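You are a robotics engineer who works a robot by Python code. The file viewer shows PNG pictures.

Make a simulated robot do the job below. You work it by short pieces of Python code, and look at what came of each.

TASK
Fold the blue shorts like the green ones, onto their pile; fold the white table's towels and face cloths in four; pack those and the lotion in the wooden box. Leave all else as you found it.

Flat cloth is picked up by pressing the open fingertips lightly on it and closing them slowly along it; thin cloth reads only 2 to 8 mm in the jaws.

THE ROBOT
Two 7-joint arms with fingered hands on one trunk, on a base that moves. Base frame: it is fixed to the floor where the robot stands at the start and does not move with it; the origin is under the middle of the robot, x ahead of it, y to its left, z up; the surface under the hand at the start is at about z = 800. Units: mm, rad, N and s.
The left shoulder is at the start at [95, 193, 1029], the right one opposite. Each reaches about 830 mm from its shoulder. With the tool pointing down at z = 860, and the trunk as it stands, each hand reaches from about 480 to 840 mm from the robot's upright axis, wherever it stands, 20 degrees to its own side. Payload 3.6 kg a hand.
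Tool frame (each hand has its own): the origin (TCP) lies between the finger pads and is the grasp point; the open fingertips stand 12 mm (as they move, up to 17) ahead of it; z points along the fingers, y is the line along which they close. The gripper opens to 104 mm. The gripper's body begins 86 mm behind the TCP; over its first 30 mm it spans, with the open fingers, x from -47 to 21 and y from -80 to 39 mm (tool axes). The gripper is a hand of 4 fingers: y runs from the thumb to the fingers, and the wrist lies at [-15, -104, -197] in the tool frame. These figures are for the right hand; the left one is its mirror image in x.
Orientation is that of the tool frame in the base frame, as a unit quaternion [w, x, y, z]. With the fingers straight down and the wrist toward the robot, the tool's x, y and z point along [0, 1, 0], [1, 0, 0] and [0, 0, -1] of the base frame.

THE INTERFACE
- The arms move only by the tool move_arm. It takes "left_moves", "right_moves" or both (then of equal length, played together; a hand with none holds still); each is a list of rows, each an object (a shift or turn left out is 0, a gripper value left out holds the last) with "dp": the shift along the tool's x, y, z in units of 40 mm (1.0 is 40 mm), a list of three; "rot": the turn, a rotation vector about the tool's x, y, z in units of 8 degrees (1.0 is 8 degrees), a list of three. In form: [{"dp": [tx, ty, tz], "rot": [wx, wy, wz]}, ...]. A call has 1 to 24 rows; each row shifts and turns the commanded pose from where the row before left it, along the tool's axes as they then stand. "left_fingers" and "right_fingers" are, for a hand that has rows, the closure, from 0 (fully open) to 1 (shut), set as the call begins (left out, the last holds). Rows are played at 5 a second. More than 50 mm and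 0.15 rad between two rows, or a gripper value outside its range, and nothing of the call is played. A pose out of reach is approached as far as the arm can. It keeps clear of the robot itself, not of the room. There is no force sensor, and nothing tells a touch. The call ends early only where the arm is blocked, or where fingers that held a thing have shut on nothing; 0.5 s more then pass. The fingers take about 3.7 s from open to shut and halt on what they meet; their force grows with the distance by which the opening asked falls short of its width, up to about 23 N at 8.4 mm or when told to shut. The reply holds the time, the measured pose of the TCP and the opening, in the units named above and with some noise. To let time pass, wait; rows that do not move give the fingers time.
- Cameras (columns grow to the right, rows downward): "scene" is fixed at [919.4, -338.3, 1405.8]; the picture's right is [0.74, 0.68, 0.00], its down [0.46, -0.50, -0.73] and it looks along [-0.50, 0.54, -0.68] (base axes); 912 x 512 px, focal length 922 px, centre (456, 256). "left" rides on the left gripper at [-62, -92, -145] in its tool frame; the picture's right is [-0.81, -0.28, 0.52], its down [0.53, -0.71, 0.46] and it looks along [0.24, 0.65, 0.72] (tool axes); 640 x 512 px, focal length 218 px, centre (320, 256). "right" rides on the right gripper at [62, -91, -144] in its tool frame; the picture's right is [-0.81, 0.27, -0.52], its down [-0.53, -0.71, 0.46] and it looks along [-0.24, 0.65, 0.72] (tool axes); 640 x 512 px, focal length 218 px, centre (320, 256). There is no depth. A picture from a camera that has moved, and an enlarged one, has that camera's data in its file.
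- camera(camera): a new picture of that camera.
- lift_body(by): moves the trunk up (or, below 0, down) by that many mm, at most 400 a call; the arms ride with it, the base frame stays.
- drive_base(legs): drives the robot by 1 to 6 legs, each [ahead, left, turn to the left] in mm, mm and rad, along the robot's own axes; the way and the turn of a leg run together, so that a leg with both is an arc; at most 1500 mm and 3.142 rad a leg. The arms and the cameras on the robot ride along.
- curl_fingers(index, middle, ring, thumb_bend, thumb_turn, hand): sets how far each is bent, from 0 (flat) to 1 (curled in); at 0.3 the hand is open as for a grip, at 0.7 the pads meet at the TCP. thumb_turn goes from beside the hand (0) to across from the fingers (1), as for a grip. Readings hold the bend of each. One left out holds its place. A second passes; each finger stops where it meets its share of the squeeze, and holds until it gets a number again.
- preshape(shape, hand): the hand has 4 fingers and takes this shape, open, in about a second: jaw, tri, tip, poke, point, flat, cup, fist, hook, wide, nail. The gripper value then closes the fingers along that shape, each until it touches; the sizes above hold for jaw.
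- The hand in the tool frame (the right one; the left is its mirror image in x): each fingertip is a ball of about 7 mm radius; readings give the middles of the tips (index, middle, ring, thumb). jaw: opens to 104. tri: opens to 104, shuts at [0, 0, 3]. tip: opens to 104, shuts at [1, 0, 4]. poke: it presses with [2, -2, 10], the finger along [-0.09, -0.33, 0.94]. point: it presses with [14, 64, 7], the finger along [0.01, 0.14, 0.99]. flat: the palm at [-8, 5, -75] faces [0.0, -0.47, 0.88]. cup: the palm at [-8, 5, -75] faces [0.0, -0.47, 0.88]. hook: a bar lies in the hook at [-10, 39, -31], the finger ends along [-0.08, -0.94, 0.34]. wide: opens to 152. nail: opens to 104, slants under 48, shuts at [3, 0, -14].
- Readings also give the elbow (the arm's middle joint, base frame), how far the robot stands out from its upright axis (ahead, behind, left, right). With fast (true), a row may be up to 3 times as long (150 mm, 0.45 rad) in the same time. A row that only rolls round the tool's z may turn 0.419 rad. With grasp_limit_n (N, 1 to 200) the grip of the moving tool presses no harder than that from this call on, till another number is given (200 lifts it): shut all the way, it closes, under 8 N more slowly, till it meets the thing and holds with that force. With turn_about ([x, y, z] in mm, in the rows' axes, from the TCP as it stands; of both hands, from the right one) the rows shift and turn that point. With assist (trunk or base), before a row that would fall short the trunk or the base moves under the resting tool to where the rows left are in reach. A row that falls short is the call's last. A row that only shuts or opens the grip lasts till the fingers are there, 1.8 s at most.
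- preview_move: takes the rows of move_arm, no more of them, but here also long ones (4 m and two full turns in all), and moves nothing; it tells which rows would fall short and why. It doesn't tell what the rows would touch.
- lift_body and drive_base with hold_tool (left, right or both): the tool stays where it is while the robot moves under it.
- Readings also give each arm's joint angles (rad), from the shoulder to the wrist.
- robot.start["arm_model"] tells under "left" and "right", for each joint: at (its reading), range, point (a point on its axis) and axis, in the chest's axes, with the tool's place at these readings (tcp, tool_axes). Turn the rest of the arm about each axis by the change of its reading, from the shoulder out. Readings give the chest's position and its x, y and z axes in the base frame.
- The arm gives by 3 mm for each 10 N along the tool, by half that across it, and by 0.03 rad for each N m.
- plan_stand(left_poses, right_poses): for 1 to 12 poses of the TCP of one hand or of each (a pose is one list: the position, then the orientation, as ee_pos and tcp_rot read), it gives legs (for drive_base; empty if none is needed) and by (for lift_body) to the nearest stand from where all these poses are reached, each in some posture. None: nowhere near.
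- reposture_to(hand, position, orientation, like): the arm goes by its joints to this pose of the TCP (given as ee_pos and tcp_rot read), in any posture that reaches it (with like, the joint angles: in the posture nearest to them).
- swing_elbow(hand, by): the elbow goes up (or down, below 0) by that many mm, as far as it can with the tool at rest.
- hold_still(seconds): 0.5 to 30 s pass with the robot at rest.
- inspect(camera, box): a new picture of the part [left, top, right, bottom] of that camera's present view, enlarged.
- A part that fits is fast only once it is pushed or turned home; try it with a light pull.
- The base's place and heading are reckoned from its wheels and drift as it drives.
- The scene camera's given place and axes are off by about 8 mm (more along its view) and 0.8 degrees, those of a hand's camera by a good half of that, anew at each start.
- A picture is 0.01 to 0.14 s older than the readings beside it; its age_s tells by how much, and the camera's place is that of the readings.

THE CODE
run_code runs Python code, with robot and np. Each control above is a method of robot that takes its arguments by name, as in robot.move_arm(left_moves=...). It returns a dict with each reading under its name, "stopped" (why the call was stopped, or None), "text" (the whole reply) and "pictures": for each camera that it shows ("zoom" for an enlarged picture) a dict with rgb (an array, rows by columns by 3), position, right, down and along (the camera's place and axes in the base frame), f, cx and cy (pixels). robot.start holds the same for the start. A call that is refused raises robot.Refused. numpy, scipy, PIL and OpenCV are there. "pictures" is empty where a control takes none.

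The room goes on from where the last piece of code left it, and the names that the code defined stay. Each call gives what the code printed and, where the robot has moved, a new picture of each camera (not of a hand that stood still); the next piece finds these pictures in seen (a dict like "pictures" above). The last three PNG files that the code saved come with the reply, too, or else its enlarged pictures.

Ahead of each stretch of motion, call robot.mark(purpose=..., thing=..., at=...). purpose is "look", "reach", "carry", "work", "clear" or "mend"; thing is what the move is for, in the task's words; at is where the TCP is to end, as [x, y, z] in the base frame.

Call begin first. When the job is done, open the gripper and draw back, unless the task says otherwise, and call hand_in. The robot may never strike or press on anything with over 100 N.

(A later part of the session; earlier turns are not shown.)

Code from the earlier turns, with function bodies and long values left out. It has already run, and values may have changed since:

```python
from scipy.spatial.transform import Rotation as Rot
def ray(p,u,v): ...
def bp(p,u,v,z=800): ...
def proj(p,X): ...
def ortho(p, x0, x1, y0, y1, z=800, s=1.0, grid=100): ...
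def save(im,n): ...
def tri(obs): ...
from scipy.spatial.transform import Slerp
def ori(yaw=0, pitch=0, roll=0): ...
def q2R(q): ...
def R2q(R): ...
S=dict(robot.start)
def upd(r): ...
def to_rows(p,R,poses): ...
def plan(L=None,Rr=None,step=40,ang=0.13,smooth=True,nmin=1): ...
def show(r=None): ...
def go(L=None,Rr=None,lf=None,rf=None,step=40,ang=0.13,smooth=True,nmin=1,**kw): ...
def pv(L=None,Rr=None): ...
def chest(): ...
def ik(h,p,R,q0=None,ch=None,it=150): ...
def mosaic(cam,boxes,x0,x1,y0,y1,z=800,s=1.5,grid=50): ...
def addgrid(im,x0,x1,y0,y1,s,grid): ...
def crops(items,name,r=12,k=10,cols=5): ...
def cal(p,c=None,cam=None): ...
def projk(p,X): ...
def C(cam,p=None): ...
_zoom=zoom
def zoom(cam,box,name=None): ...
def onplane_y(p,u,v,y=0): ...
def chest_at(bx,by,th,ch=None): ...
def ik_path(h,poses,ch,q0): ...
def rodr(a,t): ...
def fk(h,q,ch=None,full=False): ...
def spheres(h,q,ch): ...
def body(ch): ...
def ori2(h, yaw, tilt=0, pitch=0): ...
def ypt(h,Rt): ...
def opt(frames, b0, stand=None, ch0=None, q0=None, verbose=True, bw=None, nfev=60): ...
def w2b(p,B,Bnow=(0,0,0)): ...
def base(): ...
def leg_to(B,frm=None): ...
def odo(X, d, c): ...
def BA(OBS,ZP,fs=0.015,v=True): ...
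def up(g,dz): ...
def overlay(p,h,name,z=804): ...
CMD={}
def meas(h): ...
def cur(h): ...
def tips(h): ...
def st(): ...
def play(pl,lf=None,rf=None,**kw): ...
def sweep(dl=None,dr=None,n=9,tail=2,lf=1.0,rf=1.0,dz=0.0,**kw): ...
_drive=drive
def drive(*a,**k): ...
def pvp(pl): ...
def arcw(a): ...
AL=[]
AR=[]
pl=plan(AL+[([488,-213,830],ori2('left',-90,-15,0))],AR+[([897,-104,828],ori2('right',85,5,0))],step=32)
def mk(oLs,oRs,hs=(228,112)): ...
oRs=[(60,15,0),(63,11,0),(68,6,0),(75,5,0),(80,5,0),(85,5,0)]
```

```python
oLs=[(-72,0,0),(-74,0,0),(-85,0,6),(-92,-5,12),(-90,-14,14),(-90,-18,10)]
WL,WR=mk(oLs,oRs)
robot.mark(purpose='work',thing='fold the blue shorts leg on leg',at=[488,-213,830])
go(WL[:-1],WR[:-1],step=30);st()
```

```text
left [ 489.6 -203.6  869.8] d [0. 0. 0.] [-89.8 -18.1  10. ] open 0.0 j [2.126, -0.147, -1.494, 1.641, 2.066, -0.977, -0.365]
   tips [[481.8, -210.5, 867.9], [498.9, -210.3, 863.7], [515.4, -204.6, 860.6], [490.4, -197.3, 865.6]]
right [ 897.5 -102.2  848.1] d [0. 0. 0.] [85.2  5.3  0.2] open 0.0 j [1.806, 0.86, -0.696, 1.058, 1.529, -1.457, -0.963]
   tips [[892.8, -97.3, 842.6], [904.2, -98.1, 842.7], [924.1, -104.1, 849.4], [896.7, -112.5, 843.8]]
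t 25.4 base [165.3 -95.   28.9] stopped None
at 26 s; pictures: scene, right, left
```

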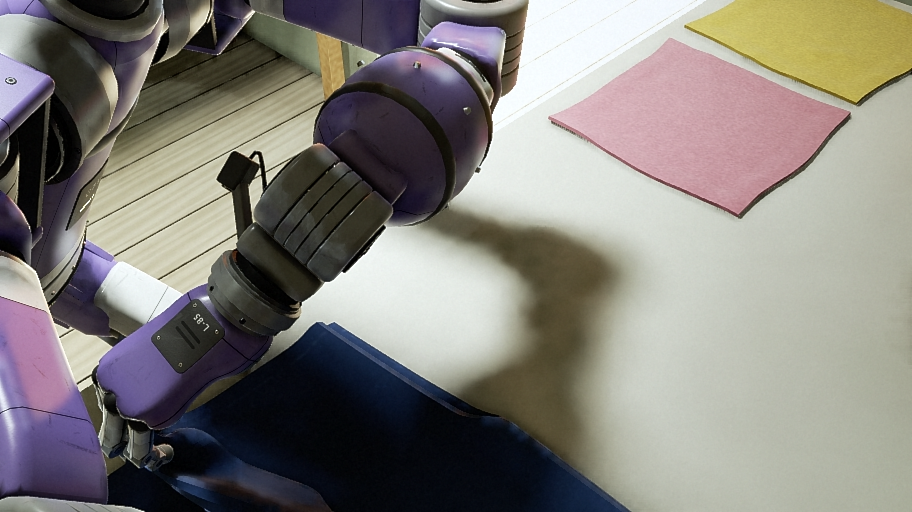

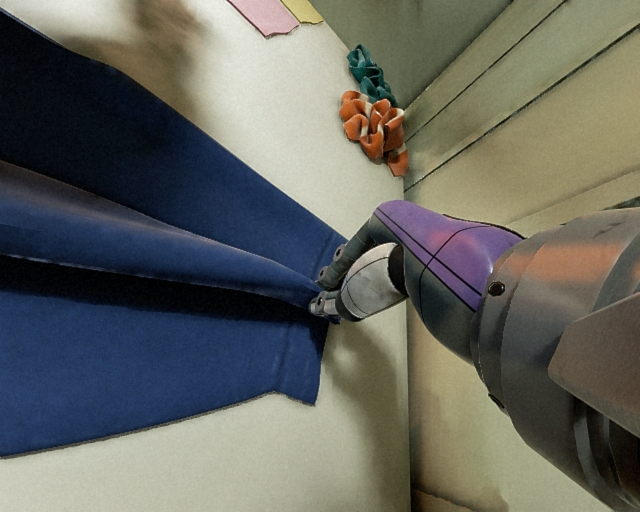

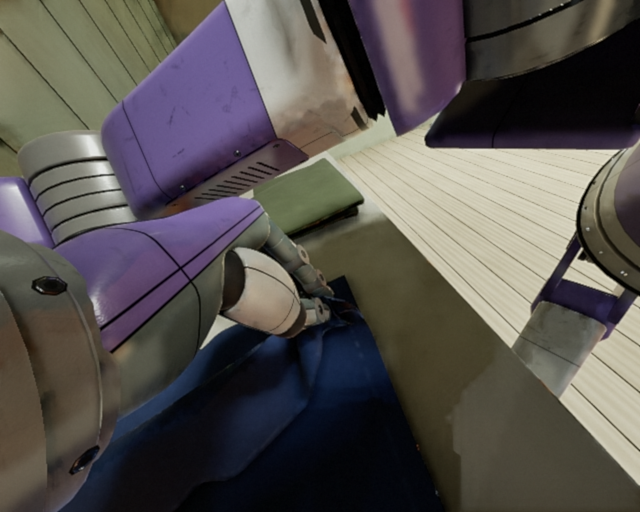

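```python
def bright(im,g=0.6): return (255*(im/255.)**g).astype('u1')
ODO=[np.array([1.58,-0.70,0.0154]),np.array([165,-95.])]
def SC(p=None):
    q=cal(p if p is not None else seen['scene'],cam='scene');d,c=ODO;Rz=Rot.from_euler('z',d[2]).as_matrix()
    q['position']=odo(q['position'],d,c)
    for k in('right','down','along'):q[k]=Rz@q[k]
    return q
_zoom2=zoom
def zoom(cam,box,name=None,g=1):
    p=_zoom(cam,box);p['cam']=cam;q=SC(p) if cam=='scene' else cal(p);q['raw']=p
    if name:save(bright(p['rgb'],g),name)
    return q
zoom('scene',[60,290,560,512],'a.png',0.55);zoom('left',[130,250,460,512],'b.png',0.55)
save(bright(ortho(C('right'),400,1000,-350,150,z=804,s=1.5,grid=50),0.7),'c.png')
print(bp(SC(),335,322,802),bp(SC(),318,323,806))
```

```text
[463.63702781  -1.27467682 802.        ] [456.26856437 -14.66179052 806.        ]
at 26 s; pictures: a.png, b.png, c.png
```

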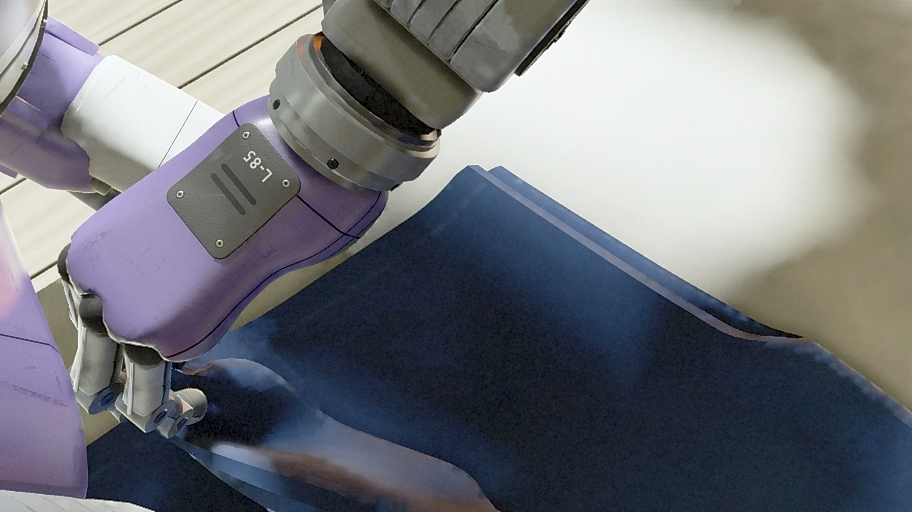

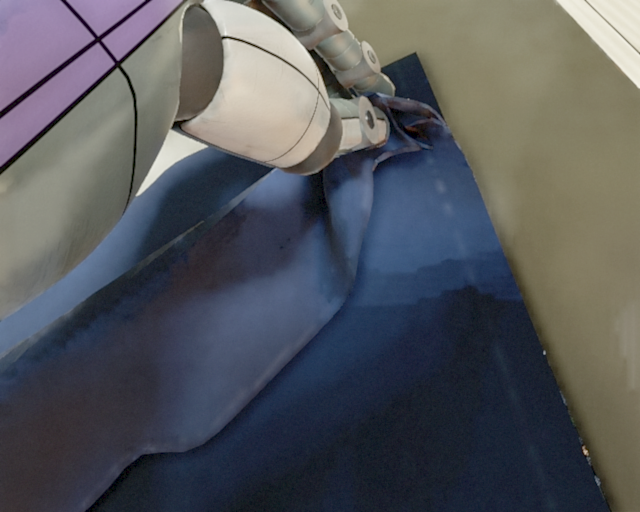

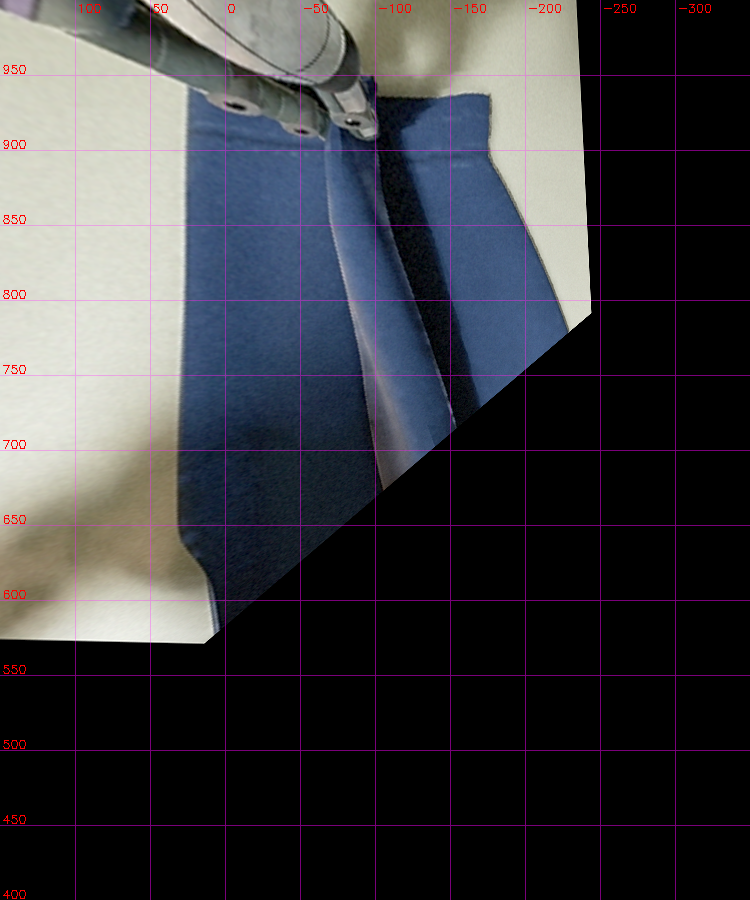

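```python
endL=([491,-210,829],ori2('left',-90,-16,8));endR=([897,-106,823],ori2('right',85,5,0))
pl=plan([endL],[endR],step=20);
if pvp(pl):
    play(pl)
    robot.mark(purpose='clear',thing='blue shorts',at=endL[0])
    go([cur('left')],[cur('right')],lf=0.55,rf=0.55,nmin=7);st()
    zoom('scene',[60,290,560,512],'a.png',0.55);zoom('left',[130,250,460,512],'b.png',0.55);zoom('right',[120,200,420,440],'c.png',0.7)
```

```text
3 rows; every row is in reach
left [ 490.8 -210.3  829.5] d [-0.2 -0.3  0.5] [-90.  -16.1   8.1] open 46.2 j [2.082, -0.171, -1.566, 1.632, 1.976, -0.935, -0.368]
   tips [[483.8, -240.8, 832.2], [499.8, -241.8, 827.3], [517.3, -241.4, 826.7], [490.7, -179.1, 822.2]]
right [ 896.8 -106.2  823.3] d [-0.2 -0.2  0.3] [85.1  4.9 -0.2] open 47.6 j [1.756, 0.862, -0.691, 1.056, 1.529, -1.426, -0.988]
   tips [[892.6, -75.7, 818.7], [911.6, -76.0, 819.8], [925.8, -77.3, 825.1], [894.3, -137.2, 819.6]]
t 29.0 base [165.3 -94.9  28.9] stopped None
at 29 s; pictures: scene, right, left, a.png, b.png, c.png
```

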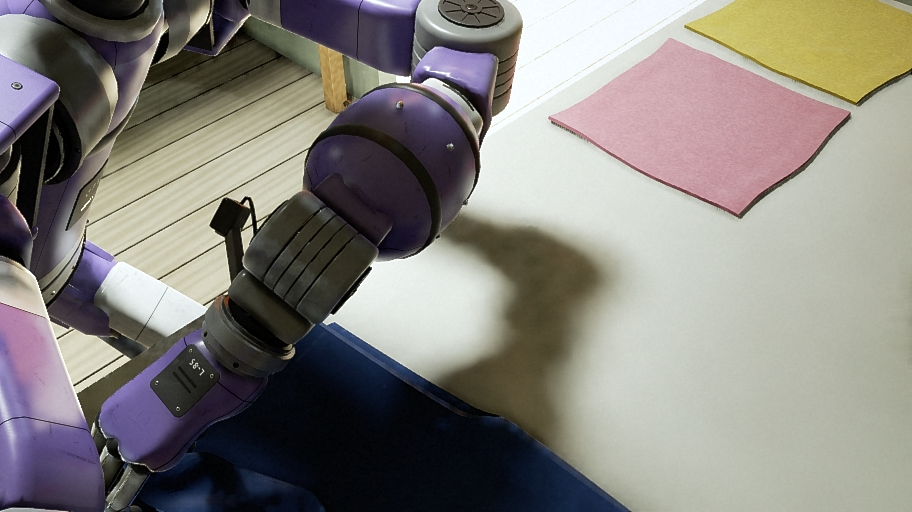

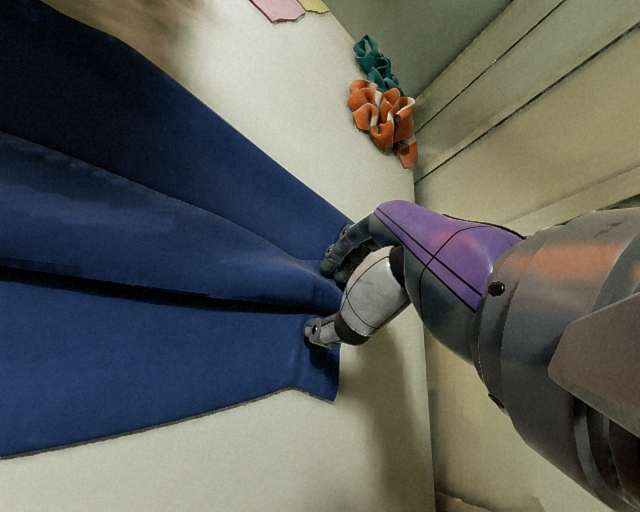

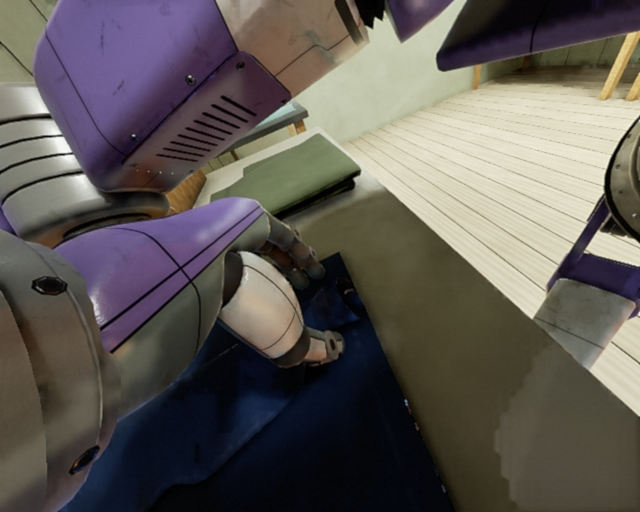

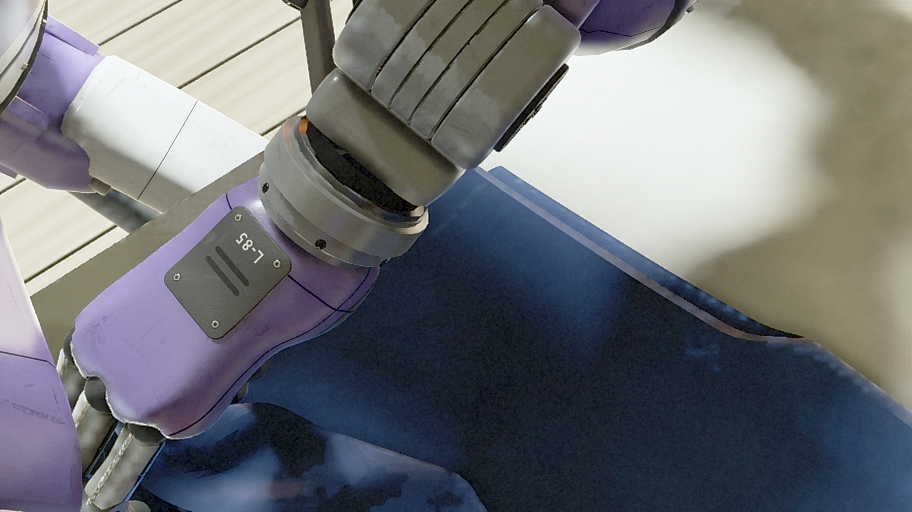

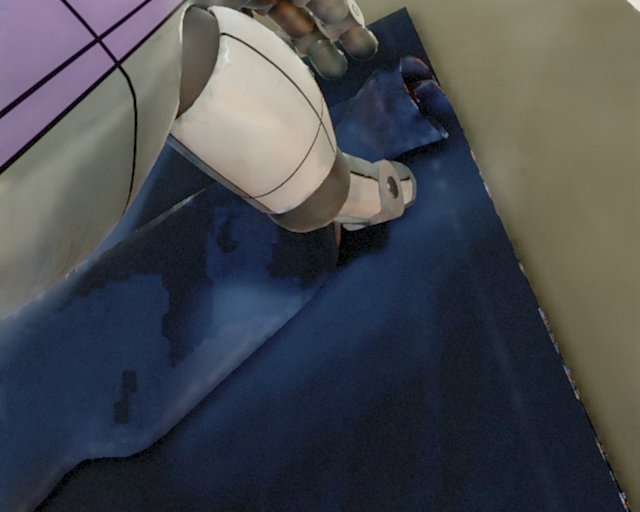

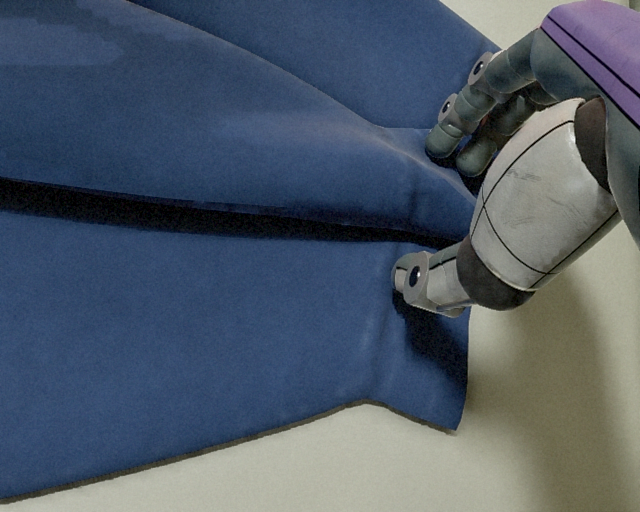

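```python
zl=zoom('left',[130,230,460,512]);zr=zoom('right',[0,100,420,470]);zs=zoom('scene',[60,290,560,512])
save(np.hstack([bright(ortho(p,420,980,-320,60,z=812,s=1.3,grid=50),g) for p,g in((zl,.45),(zr,.6),(zs,.45))]),'a.png')
```

```text
at 29 s; pictures: a.png
```

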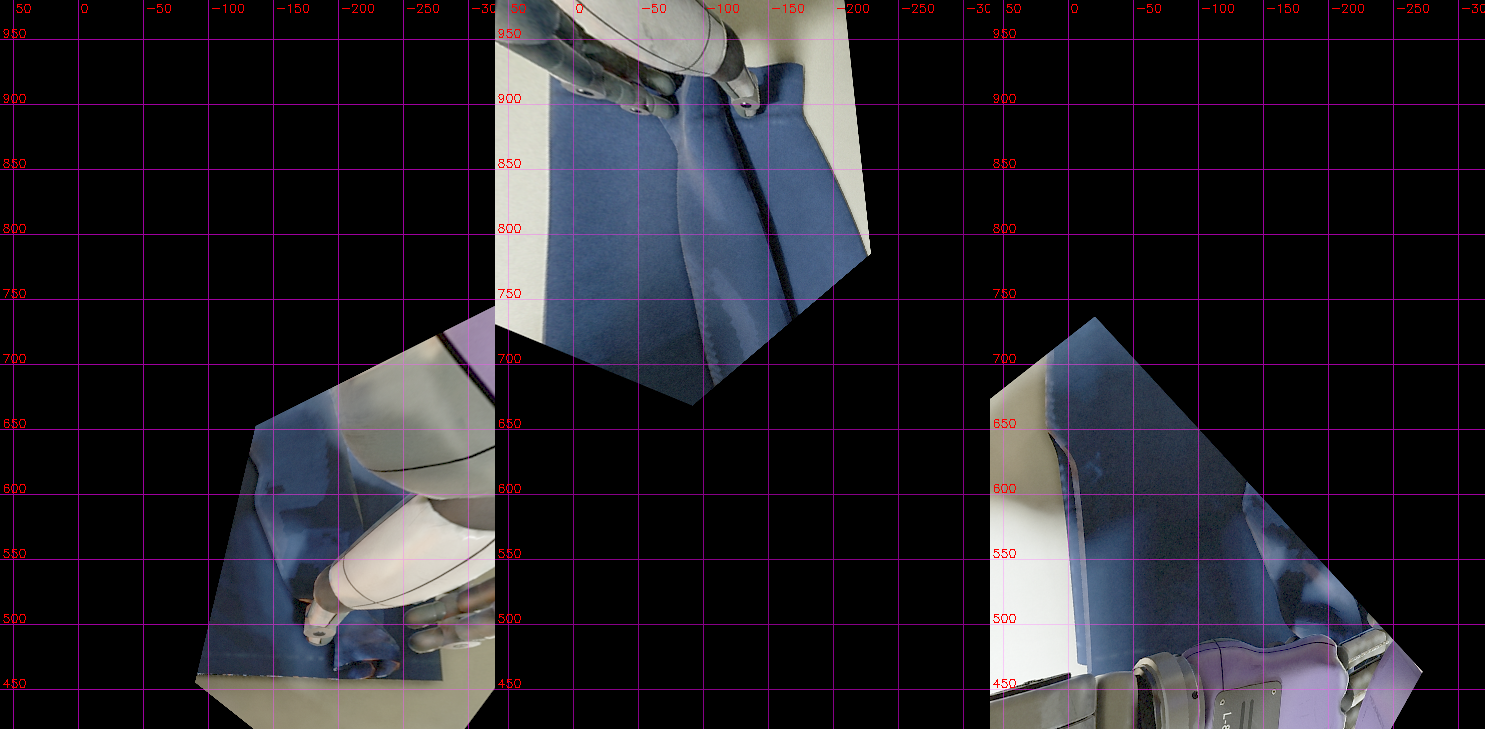

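```python
def at_tip(h,i,P,R,tp=None):
    t=np.array(S[h+'_fingertips'] if tp is None else tp)[i] if not isinstance(i,(list,tuple)) else np.array(S[h+'_fingertips'] if tp is None else tp)[list(i)].mean(0)
    return (np.array(P,float)-R.apply(t),R)
oR=ori2('right',88,0,-12)
BR=[at_tip('right',(0,1),[903,-76,815],oR),at_tip('right',(0,1),[908,-130,814],oR),at_tip('right',(0,1),[913,-190,813],oR),at_tip('right',(0,1),[913,-215,835],oR)]
for o1,o2 in(((-90,-16,12),(-90,-20,20)),((-90,-18,12),(-85,-30,22)),((-90,-18,12),(-80,-35,25))):
    a,b=ori2('left',*o1),ori2('left',*o2);m=Slerp([0,1],Rot.concatenate([a,b]))(0.5)
    BL=[at_tip('left',3,[490,-180,813],a),at_tip('left',3,[484,-235,813],m),at_tip('left',3,[478,-288,813],b),at_tip('left',3,[478,-297,835],b)]
    print(BL[2][0]);pvp(plan(BL,BR,step=15))
```

```text
[ 478.26566955 -317.02654689  826.51957823]
12 rows; left hand would fall short: row 11, 12 (row 11: joint 2 at its end (1 is at the shoulder); short by 10.0 mm and 0.0 rad; no clear posture reaches the last pose from here; it does with the base -71.0 mm ahead and -71.0 to the left; it does with the tool turned by [-0.489, 0.07, 0.175] rad about the base axes; with assist the robot looks for a place from which the rows are in reach)
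[ 481.23100209 -316.39657899  827.44246956]
12 rows; left hand would fall short: row 11, 12 (row 11: joint 2 at its end (1 is at the shoulder); short by 8.0 mm and 0.0 rad; no clear posture reaches the last pose from here; it does with the base -71.0 mm ahead and -71.0 to the left; it does with the tool turned by [-0.175, 0.192, 0.017] rad about the base axes; with assist the robot looks for a place from which the rows are in reach)
[ 483.78903845 -315.21502789  828.84989877]
12 rows; every row is in reach
at 29 s; pictures: scene
```

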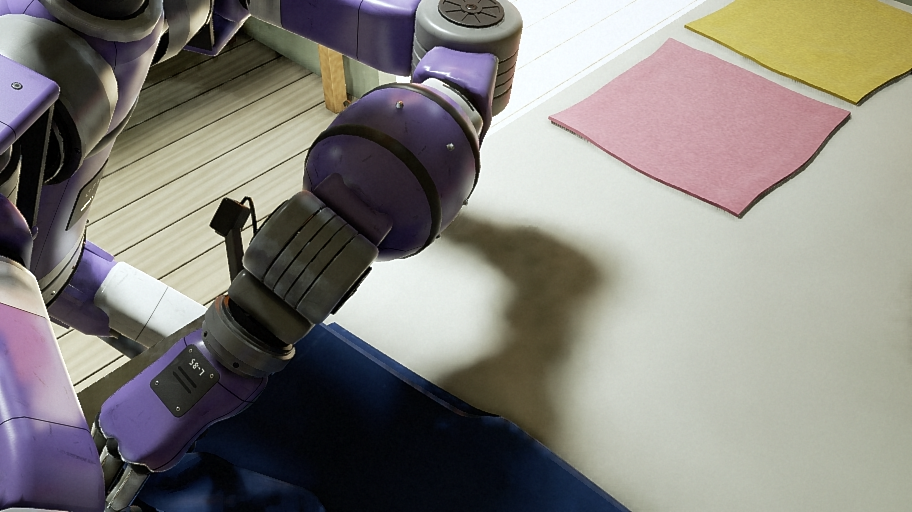

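```python
robot.mark(purpose='work',thing='stroke out the curled edge of the blue shorts',at=[484,-315,829])
go(BL[:3],BR[:3],step=12);st()
zl=zoom('left',[130,230,460,512],'b.png',0.5);zr=zoom('right',[0,100,420,470],'c.png',0.7)
```

```text
left [ 483.4 -315.5  829. ] d [-0.4 -0.3  0.2] [-80.2 -34.7  24.9] open 47.6 j [1.765, -0.367, -1.531, 1.33, 2.128, -0.852, -0.525]
   tips [[481.0, -343.8, 842.5], [495.1, -345.8, 833.7], [511.6, -345.1, 828.0], [477.6, -289.3, 813.3]]
right [ 909.  -218.7  825.5] d [-0.7  0.4  2.1] [ 88.3  -0.3 -11.8] open 46.5 j [1.963, 0.84, -0.778, 0.632, 1.407, -1.679, -1.302]
   tips [[904.6, -190.0, 814.9], [921.7, -189.2, 814.7], [936.4, -189.0, 818.6], [908.0, -249.9, 828.2]]
t 31.9 base [165.3 -94.9  28.9] stopped None
at 32 s; pictures: scene, right, left, b.png, c.png
```

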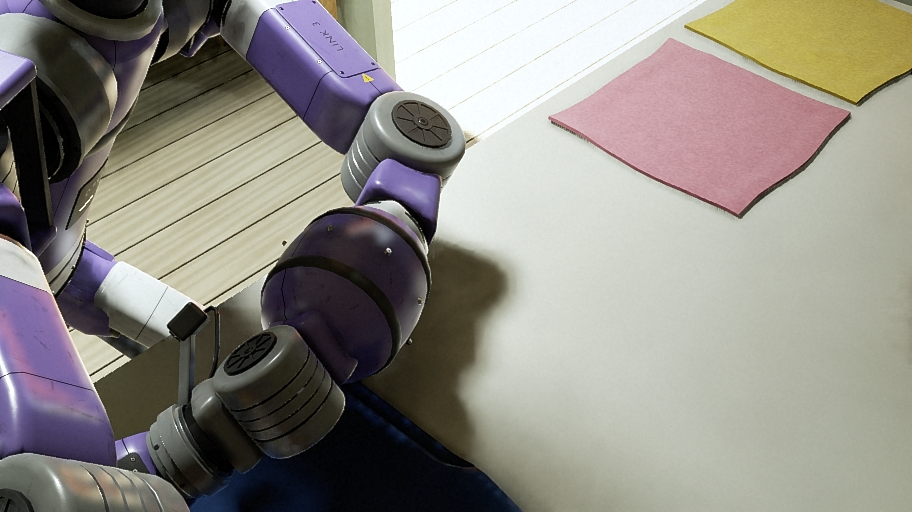

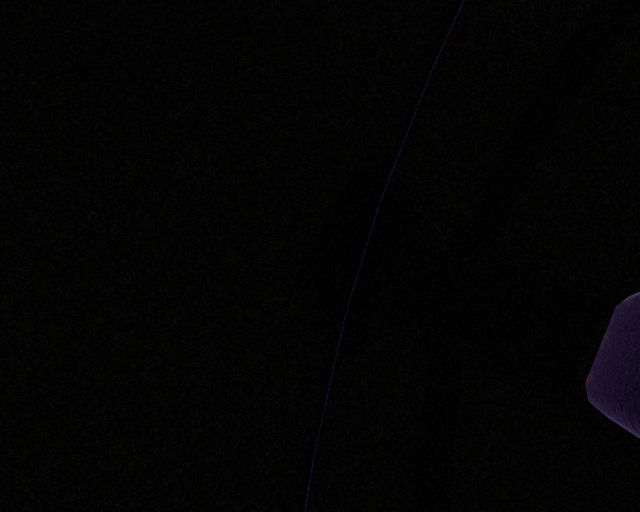

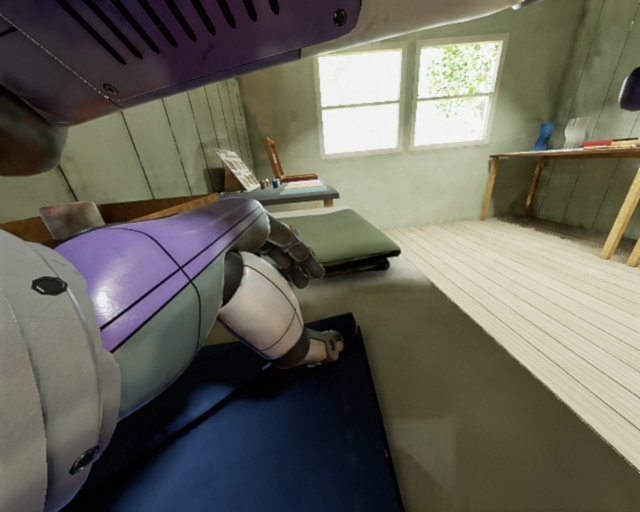

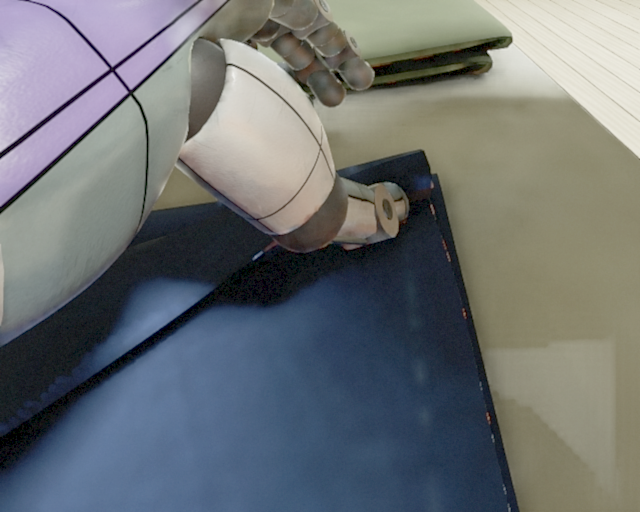

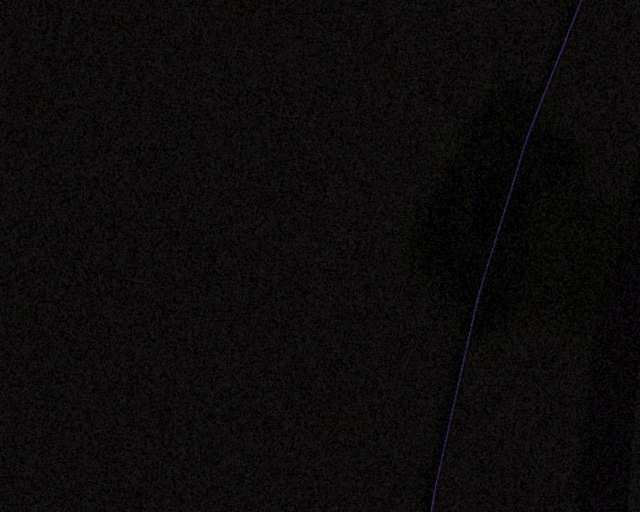

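```python
pL0,pR0=cur('left'),cur('right')
WL=[(pL0[0]+[0,8,30],pL0[1]),([500,-180,900],ori2('left',-80,-20,15)),([560,100,980],ori2('left',-50,0,0))]
WR=[(pR0[0]+[0,0,30],pR0[1]),([880,-230,900],ori2('right',70,0,-8)),([790,-300,980],ori2('right',25,0,-5))]
pl=plan(WL,WR,step=40)
if pvp(pl):
    robot.mark(purpose='clear',thing='blue shorts',at=[560,100,980]);play(pl);st()
```

```text
12 rows; every row is in reach
left [559.1  99.4 980.9] d [0. 0. 0.] [-50.2  -0.1   0.1] open 47.6 j [2.557, 0.641, -1.497, 1.932, 1.972, -1.082, -0.056]
   tips [[573.8, 71.8, 977.5], [586.9, 82.4, 977.0], [599.6, 93.6, 981.4], [539.8, 123.5, 977.7]]
right [ 791.  -299.6  981.4] d [0. 0. 0.] [25.   0.3 -5.1] open 47.9 j [1.787, 1.592, -0.637, 1.744, 1.541, -1.534, 0.218]
   tips [[815.7, -281.2, 974.2], [824.0, -297.3, 974.3], [830.4, -310.5, 978.3], [762.6, -312.8, 980.4]]
t 35.1 base [165.3 -94.9  28.9] stopped None
at 35 s; pictures: scene, right, left
```

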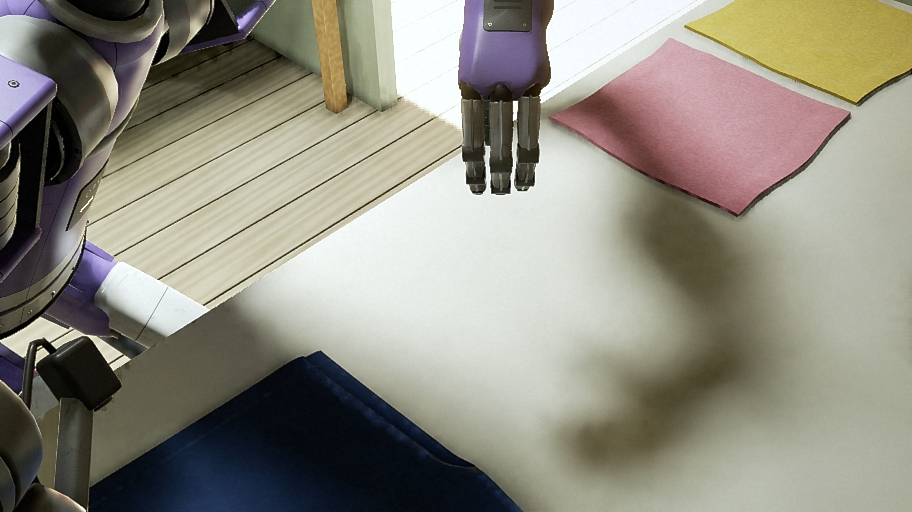

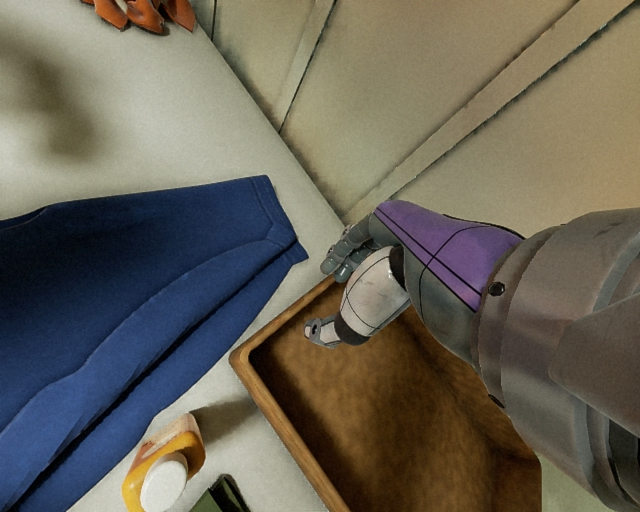

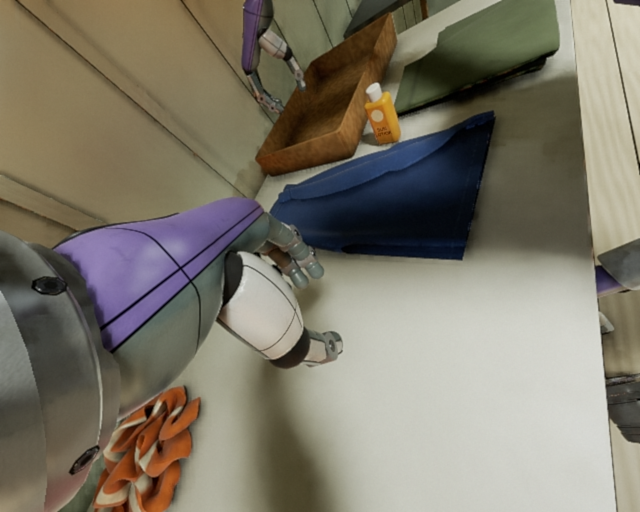

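```python
zl=zoom('left',[255,70,515,280],'b.png',0.6);zr=zoom('right',[0,160,400,512],'c.png',0.7)
save(np.hstack([bright(ortho(p,420,980,-420,30,z=808,s=1.5,grid=50),g) for p,g in((zl,.55),(zr,.6))]),'a.png')
```

```text
at 35 s; pictures: b.png, c.png, a.png
```

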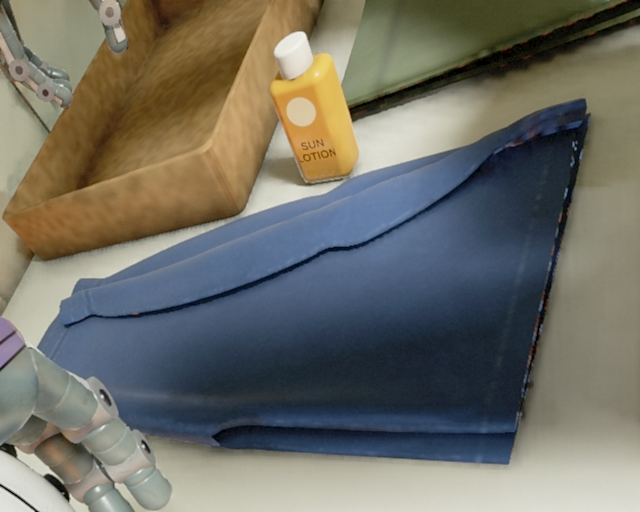

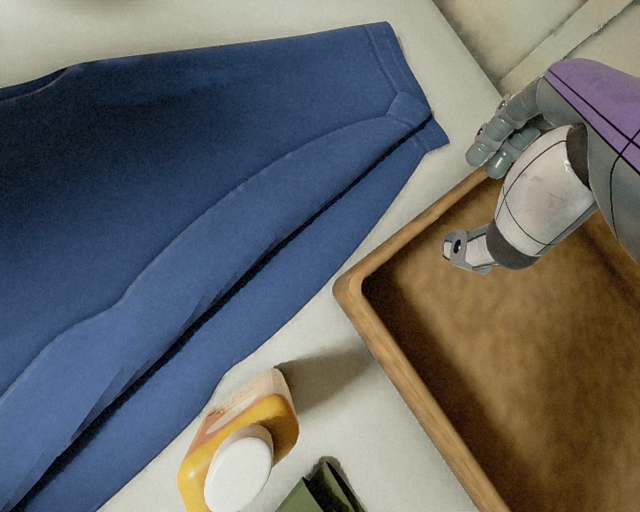

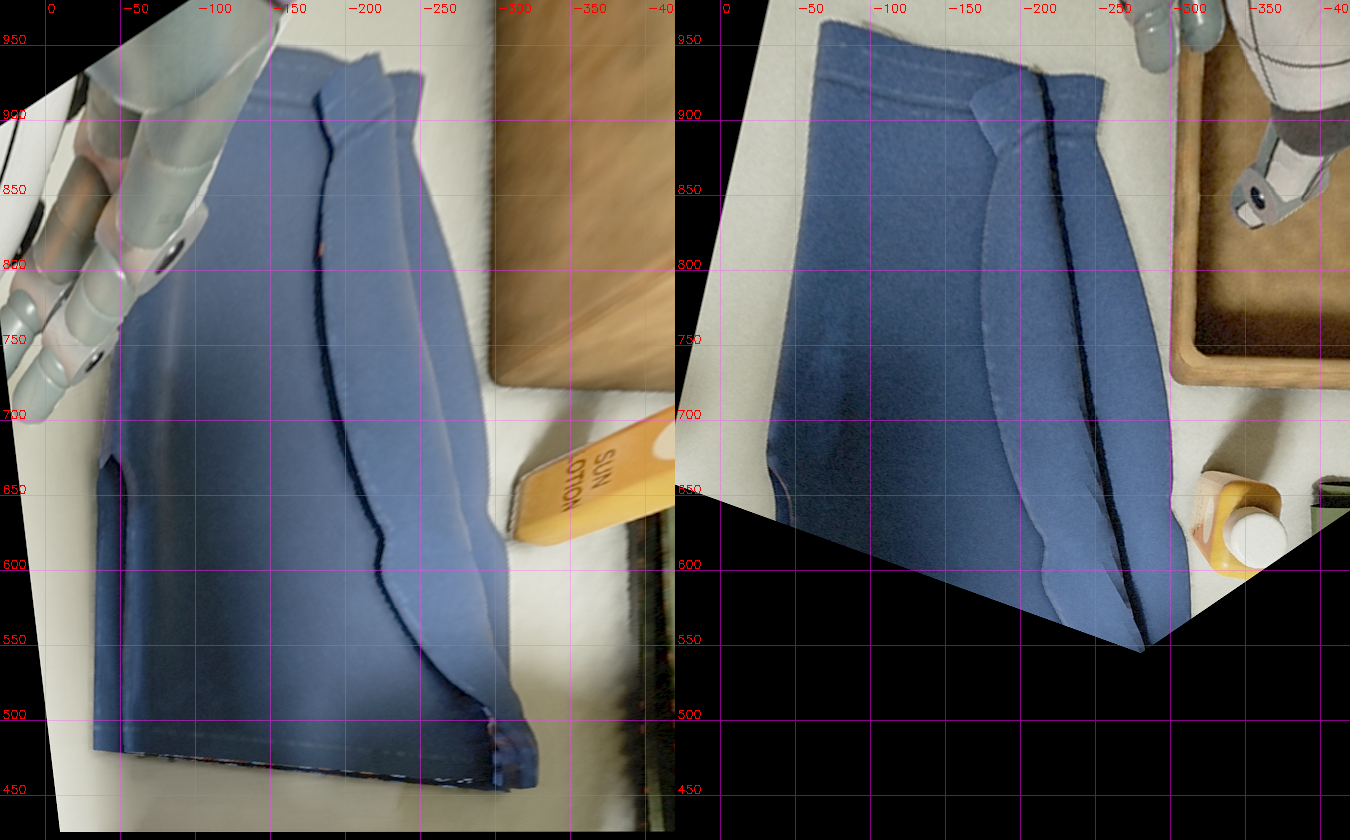

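```python
zl2=zoom('left',[270,150,400,254],'a.png',0.55);zr2=zoom('right',[20,170,320,410],'b.png',0.6)
print('kink',tri([(zl,328,249),(zr,118,303)]))
print('flap waist corner',tri([(zl,63,322),(zr,401,92)]))
print('flap seam',tri([(zl,90,315),(zr,386,116)]))
print('crotch',tri([(zl,212,440),(zr,68,68)]))
print('bottom waist corner',tri([(zl,78,280),(zr,448,143)]))
print('cap',tri([(zl,291,42),(zr,238,477)]))
print('box corner top',tri([(zl,207,148),(zr,337,287)]))
```

```text
kink (array([ 619.89167666, -217.95000026,  813.05240839]), [array([-1.5,  0.9]), array([-1.6,  2.1])])
flap waist corner (array([ 902.896673  , -173.02467031,  822.2148288 ]), [array([-0.6,  0. ]), array([-0.3,  0.5])])
flap seam (array([ 874.16987201, -187.0127926 ,  812.10999694]), [array([ 1.4, -0.1]), array([ 0.6, -1.1])])
crotch (array([670.35273931, -37.388206  , 814.83941067]), [array([ 0.8, -0.2]), array([ 0.7, -0.6])])
bottom waist corner (array([ 931.22721757, -254.34783215,  804.16318486]), [array([ 3. , -0.3]), array([ 1.2, -2.4])])
cap (array([ 640.84922761, -331.75166418,  919.1876489 ]), [array([-1.9,  2.2]), array([-2.7,  6.2])])
box corner top (array([ 722.21388152, -297.27197905,  882.76439198]), [array([ 2. , -1.3]), array([ 1.3, -3. ])])
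at 35 s; pictures: a.png, b.png
```

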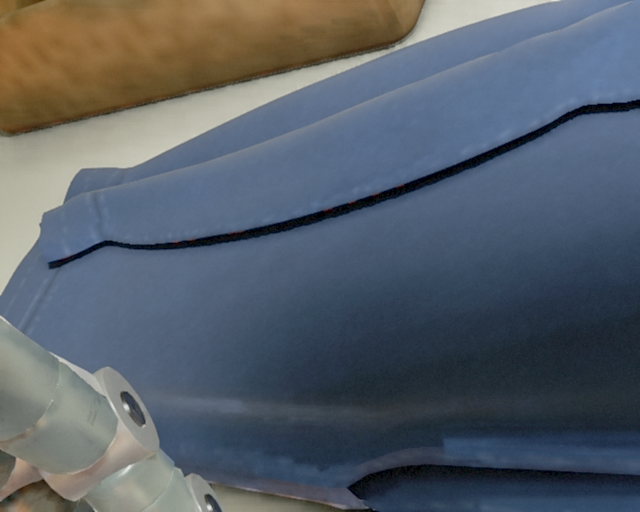

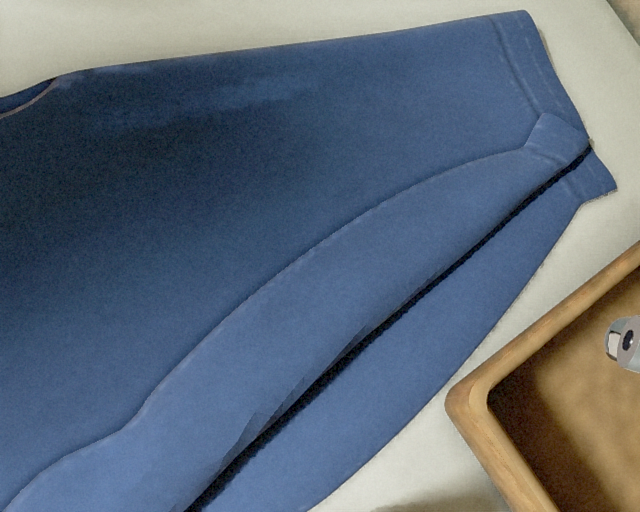

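```python
def tipmodel(h,o):
    # tip middles for an opening o
    sg=1 if h=='right' else -1;y=o/2+7.5
    f=lambda a,b,c:np.interp(o,[0,52,104],[a,b,c])
    return np.array([[6*sg,y-f(0,0,2),f(4,3.8,2.7)],[-10.5*sg,y,f(4,4,4.3)],[-27.5*sg,y+0.7,0.2],[0.5,-y,f(3,3.4,1.5)]])
def holdsweep(o,yL,yR,dz=0):
    f=(o-15)/89
    a=at_tip('left',3,[634,yL,809.8+dz],ori2('left',-88,0,5-1.7*f),tipmodel('left',o))
    b=at_tip('right',1,[893,yR,810.0+dz],ori2('right',86,0,-3+2*f),tipmodel('right',o));return a,b
a0,b0=holdsweep(15,-166,-128);a1,b1=holdsweep(104,-166+89,-128+89)
print(a0[0],b0[0],a1[0],b1[0])
WL=[up(a0,70),up(a0,14),a0,a1];WR=[up(b0,80),up(b0,16),b0,b1]
WR[0]=(WR[0][0]+[-10,0,40],ori2('right',70,0,-3))
if pvp(plan(WL,WR,step=40)):
    robot.mark(purpose='mend',thing='curled edge of the blue shorts',at=[float(x) for x in a0[0]])
    go(WL[:2],WR[:2],lf=0.855,rf=0.855,step=36);st()
    zl=zoom('left',[220,200,440,376]);zr=zoom('right',[220,220,420,380]);zl['rgb']=bright(zl['rgb'],.6);zr['rgb']=bright(zr['rgb'],.6)
    overlay(zl,'left','a.png',807);overlay(zr,'right','b.png',807)
```

```text
[ 634.01232895 -180.67990914  814.21086578] [ 881.49526744 -142.001677    814.77955748] [ 635.57036796 -136.29630871  814.72257233] [878.38093433 -97.53871541 815.33776327]
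13 rows; every row is in reach
STOPPED stopped in row 13 (right hand): the arm was blocked; the commanded pose is now the measured one
left off by [ 1.9  1.1 13.1] 0.009
right off by [-1.7 -1.7 30.9] 0.065
left [ 635.9 -179.6  841.3] d [0. 0. 0.] [-87.7   0.3   4.7] open 16.2 j [2.161, -0.255, -1.518, 1.234, 1.93, -1.007, -0.667]
   tips [[630.6, -194.4, 838.4], [647.7, -193.1, 838.3], [664.6, -193.2, 843.7], [635.9, -164.9, 836.3]]
right [ 879.8 -143.7  861.7] d [0. 0. 0.] [82.3 -0.1 -3. ] open 14.3 j [1.873, 0.96, -0.806, 1.073, 1.63, -1.529, -0.89]
   tips [[875.9, -129.4, 856.5], [893.5, -130.4, 856.9], [908.5, -132.6, 860.0], [878.2, -159.0, 859.5]]
t 39.1 base [165.3 -94.9  28.9] stopped stopped in row 13 (right hand): the arm was blocked; the commanded pose is now the measured one
at 39 s; pictures: scene, right, left, a.png, b.png
```

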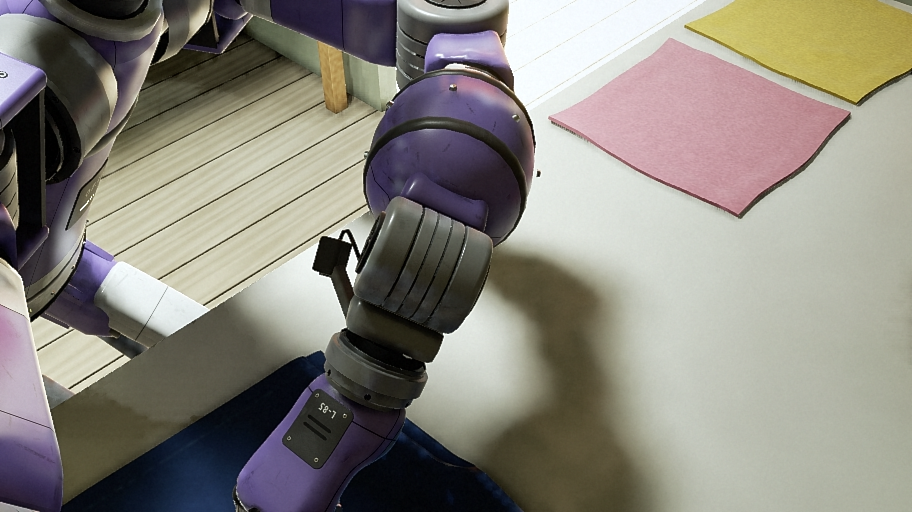

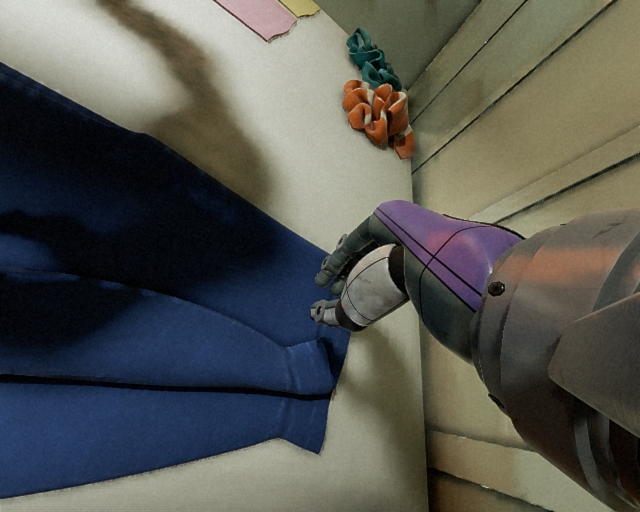

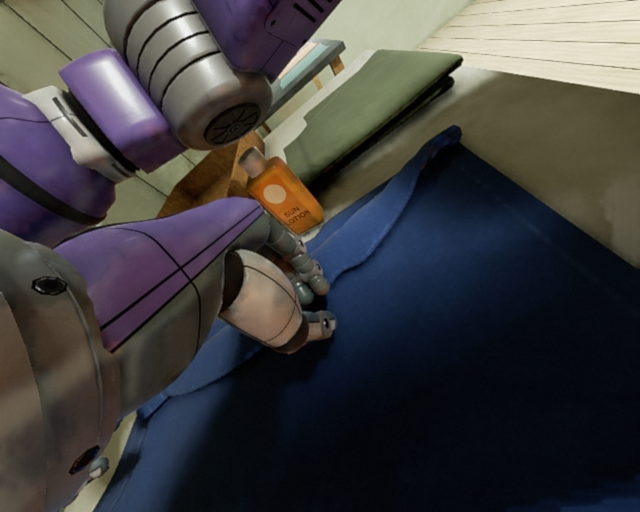

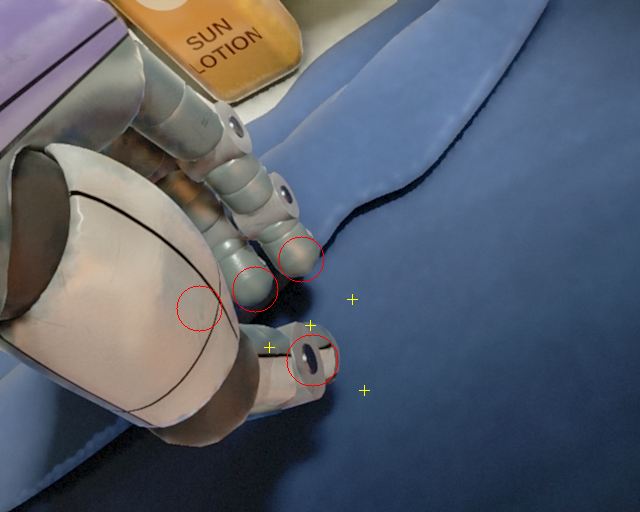

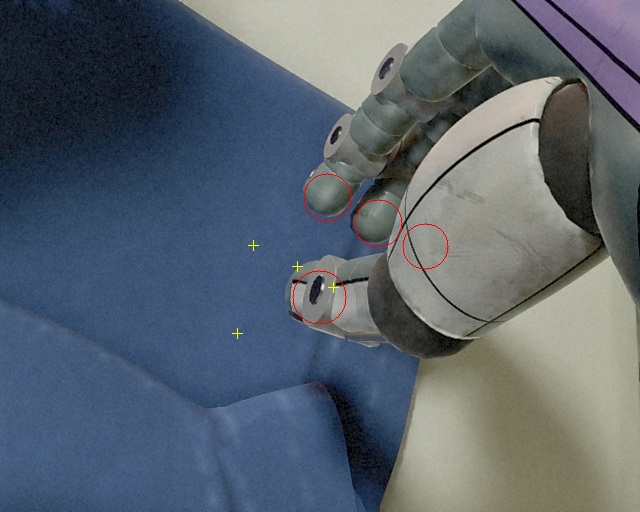

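```python
print(S['right_elbow'],S['left_elbow'])
for h in('right','left'):
    P,Rt,pts,axs=fk(h,S[h+'_joint angles'],None,True);print(h,pts.round(),P.round())
def camgap(h,q,ch=None):
    P,Rt,pts,axs=fk(h,q,ch,True);c=P+Rt@[62*(1 if h=='right' else -1),-91,-144]
    a,b=pts[3],pts[5];t=np.clip((c-a)@(b-a)/((b-a)@(b-a)),0,1);return np.linalg.norm(c-a-t*(b-a)).round(),((1-t)*np.linalg.norm(b-a)).round()
print(camgap('right',S['right_joint angles']),camgap('right',[1.963,0.84,-0.778,0.632,1.407,-1.679,-1.302]),camgap('right',[1.756,0.862,-0.691,1.056,1.529,-1.426,-0.988]))
qq=ik('right',*WR[1])[0];print(qq.round(2),camgap('right',qq),fk('right',qq,None,True)[2][3])
zoom('left',[60,0,360,240],'a.png',0.6);
```

```text
[624.0, -342.0, 985.0] [461.0, 164.0, 1018.0]
right [[ 305. -163. 1030.]
 [ 338. -222. 1030.]
 [ 420. -265. 1012.]
 [ 624. -342.  985.]
 [ 717. -324. 1003.]
 [ 883. -239. 1064.]
 [ 887. -208. 1019.]] [ 880. -144.  862.]
left [[ 185.   55. 1030.]
 [ 152.  115. 1030.]
 [ 242.  138. 1026.]
 [ 461.  164. 1018.]
 [ 536.  104. 1021.]
 [ 645.  -59. 1030.]
 [ 647.  -96.  988.]] [ 636. -180.  842.]
(np.float64(59.0), np.float64(74.0)) (np.float64(44.0), np.float64(84.0)) (np.float64(64.0), np.float64(70.0))
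[ 1.83  0.94 -0.81  1.02  1.64 -1.51 -1.  ] (np.float64(57.0), np.float64(75.0)) [ 624.68990471 -336.19531769  973.73882968]
at 39 s; pictures: a.png
```

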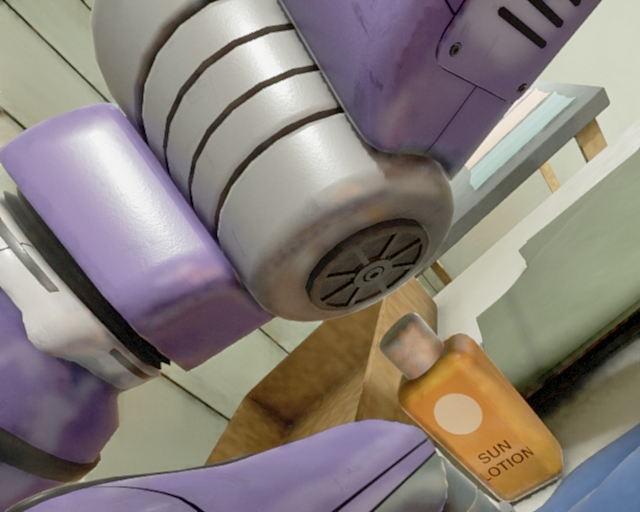

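```python
robot.mark(purpose='mend',thing='keep the elbow clear of the lotion',at=S['right_ee_pos'])
r=upd(robot.swing_elbow(hand='right',by=60));show()
qq=ik('right',*b0)[0];print(qq.round(2),camgap('right',qq),fk('right',qq,None,True)[2][3])
pvp(plan([up(a0,10),a0,a1],[up(b0,14),b0,b1],step=15))
```

```text
left [636.0, -179.7, 841.5] [0.041, 0.999, 0.02, 0.003] open 16.2 j [2.168, -0.255, -1.517, 1.236, 1.932, -1.009, -0.663] elb [461.0, 164.0, 1017.0]
right [880.1, -143.8, 862.1] [-0.003, 0.067, 0.997, -0.026] open 14.3 j [2.283, 1.051, -1.564, 1.075, 2.046, -1.292, -0.953] elb [620.0, -359.0, 1041.0]
t 40.5 base [165.3, -94.9, 0.504] chest [231.3, -61.3, 1039.4] stopped None
[ 2.18  1.02 -1.57  1.03  2.09 -1.24 -1.09] (np.float64(71.0), np.float64(62.0)) [ 624.09824606 -351.22534032 1023.09102713]
7 rows; every row is in reach
at 41 s; pictures: scene
```

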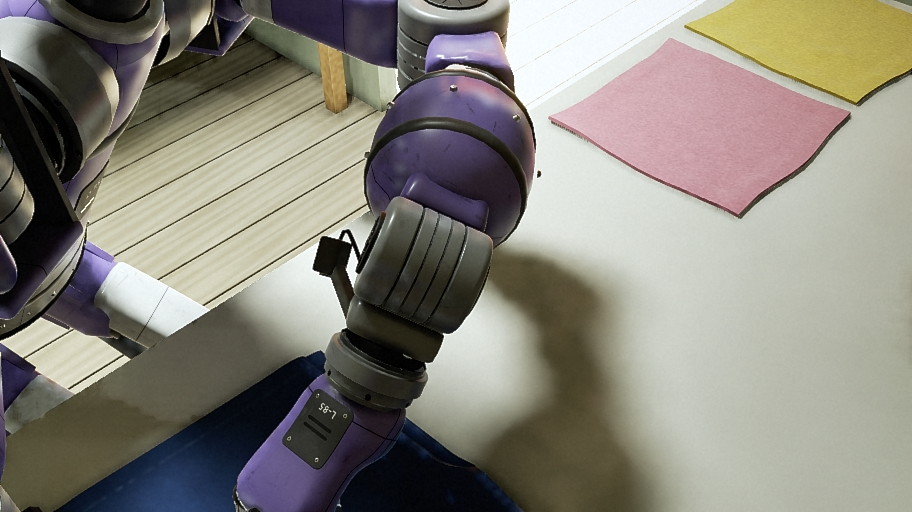

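```python
def holdsweep(o,yL,yR,dz=0):
    f=(o-15)/89
    a=at_tip('left',3,[628,yL,809.8+dz],ori2('left',-88,0,5-1.7*f),tipmodel('left',o))
    b=at_tip('right',1,[903,yR,810.0+dz],ori2('right',88,0,-3+2*f),tipmodel('right',o));return a,b
a0,b0=holdsweep(15,-164,-127)
go([up(a0,8),a0],[up(b0,10),b0],step=14);st();print(S['right_elbow'])
zl=zoom('left',[220,200,440,376],'a.png',.6);zr=zoom('right',[220,220,420,380],'b.png',.6)
```

```text
left [ 628.1 -178.3  815.7] d [0.1 0.4 1.5] [-88.2  -0.1   5. ] open 16.2 j [2.112, -0.236, -1.545, 1.271, 1.899, -0.977, -0.67]
   tips [[622.7, -193.1, 812.9], [639.7, -192.0, 812.7], [656.7, -192.1, 818.1], [628.2, -163.7, 810.6]]
right [ 891.5 -140.6  816.6] d [-0.5  0.8  1.8] [87.8  0.2 -3.1] open 14.6 j [2.168, 0.967, -1.527, 0.915, 2.08, -1.297, -1.155]
   tips [[886.2, -126.8, 811.3], [902.6, -127.4, 813.6], [919.2, -126.2, 815.6], [891.4, -155.9, 814.4]]
t 41.8 base [165.3 -94.9  28.9] stopped None
[631.0, -335.0, 1021.0]
at 42 s; pictures: scene, right, left, a.png, b.png
```

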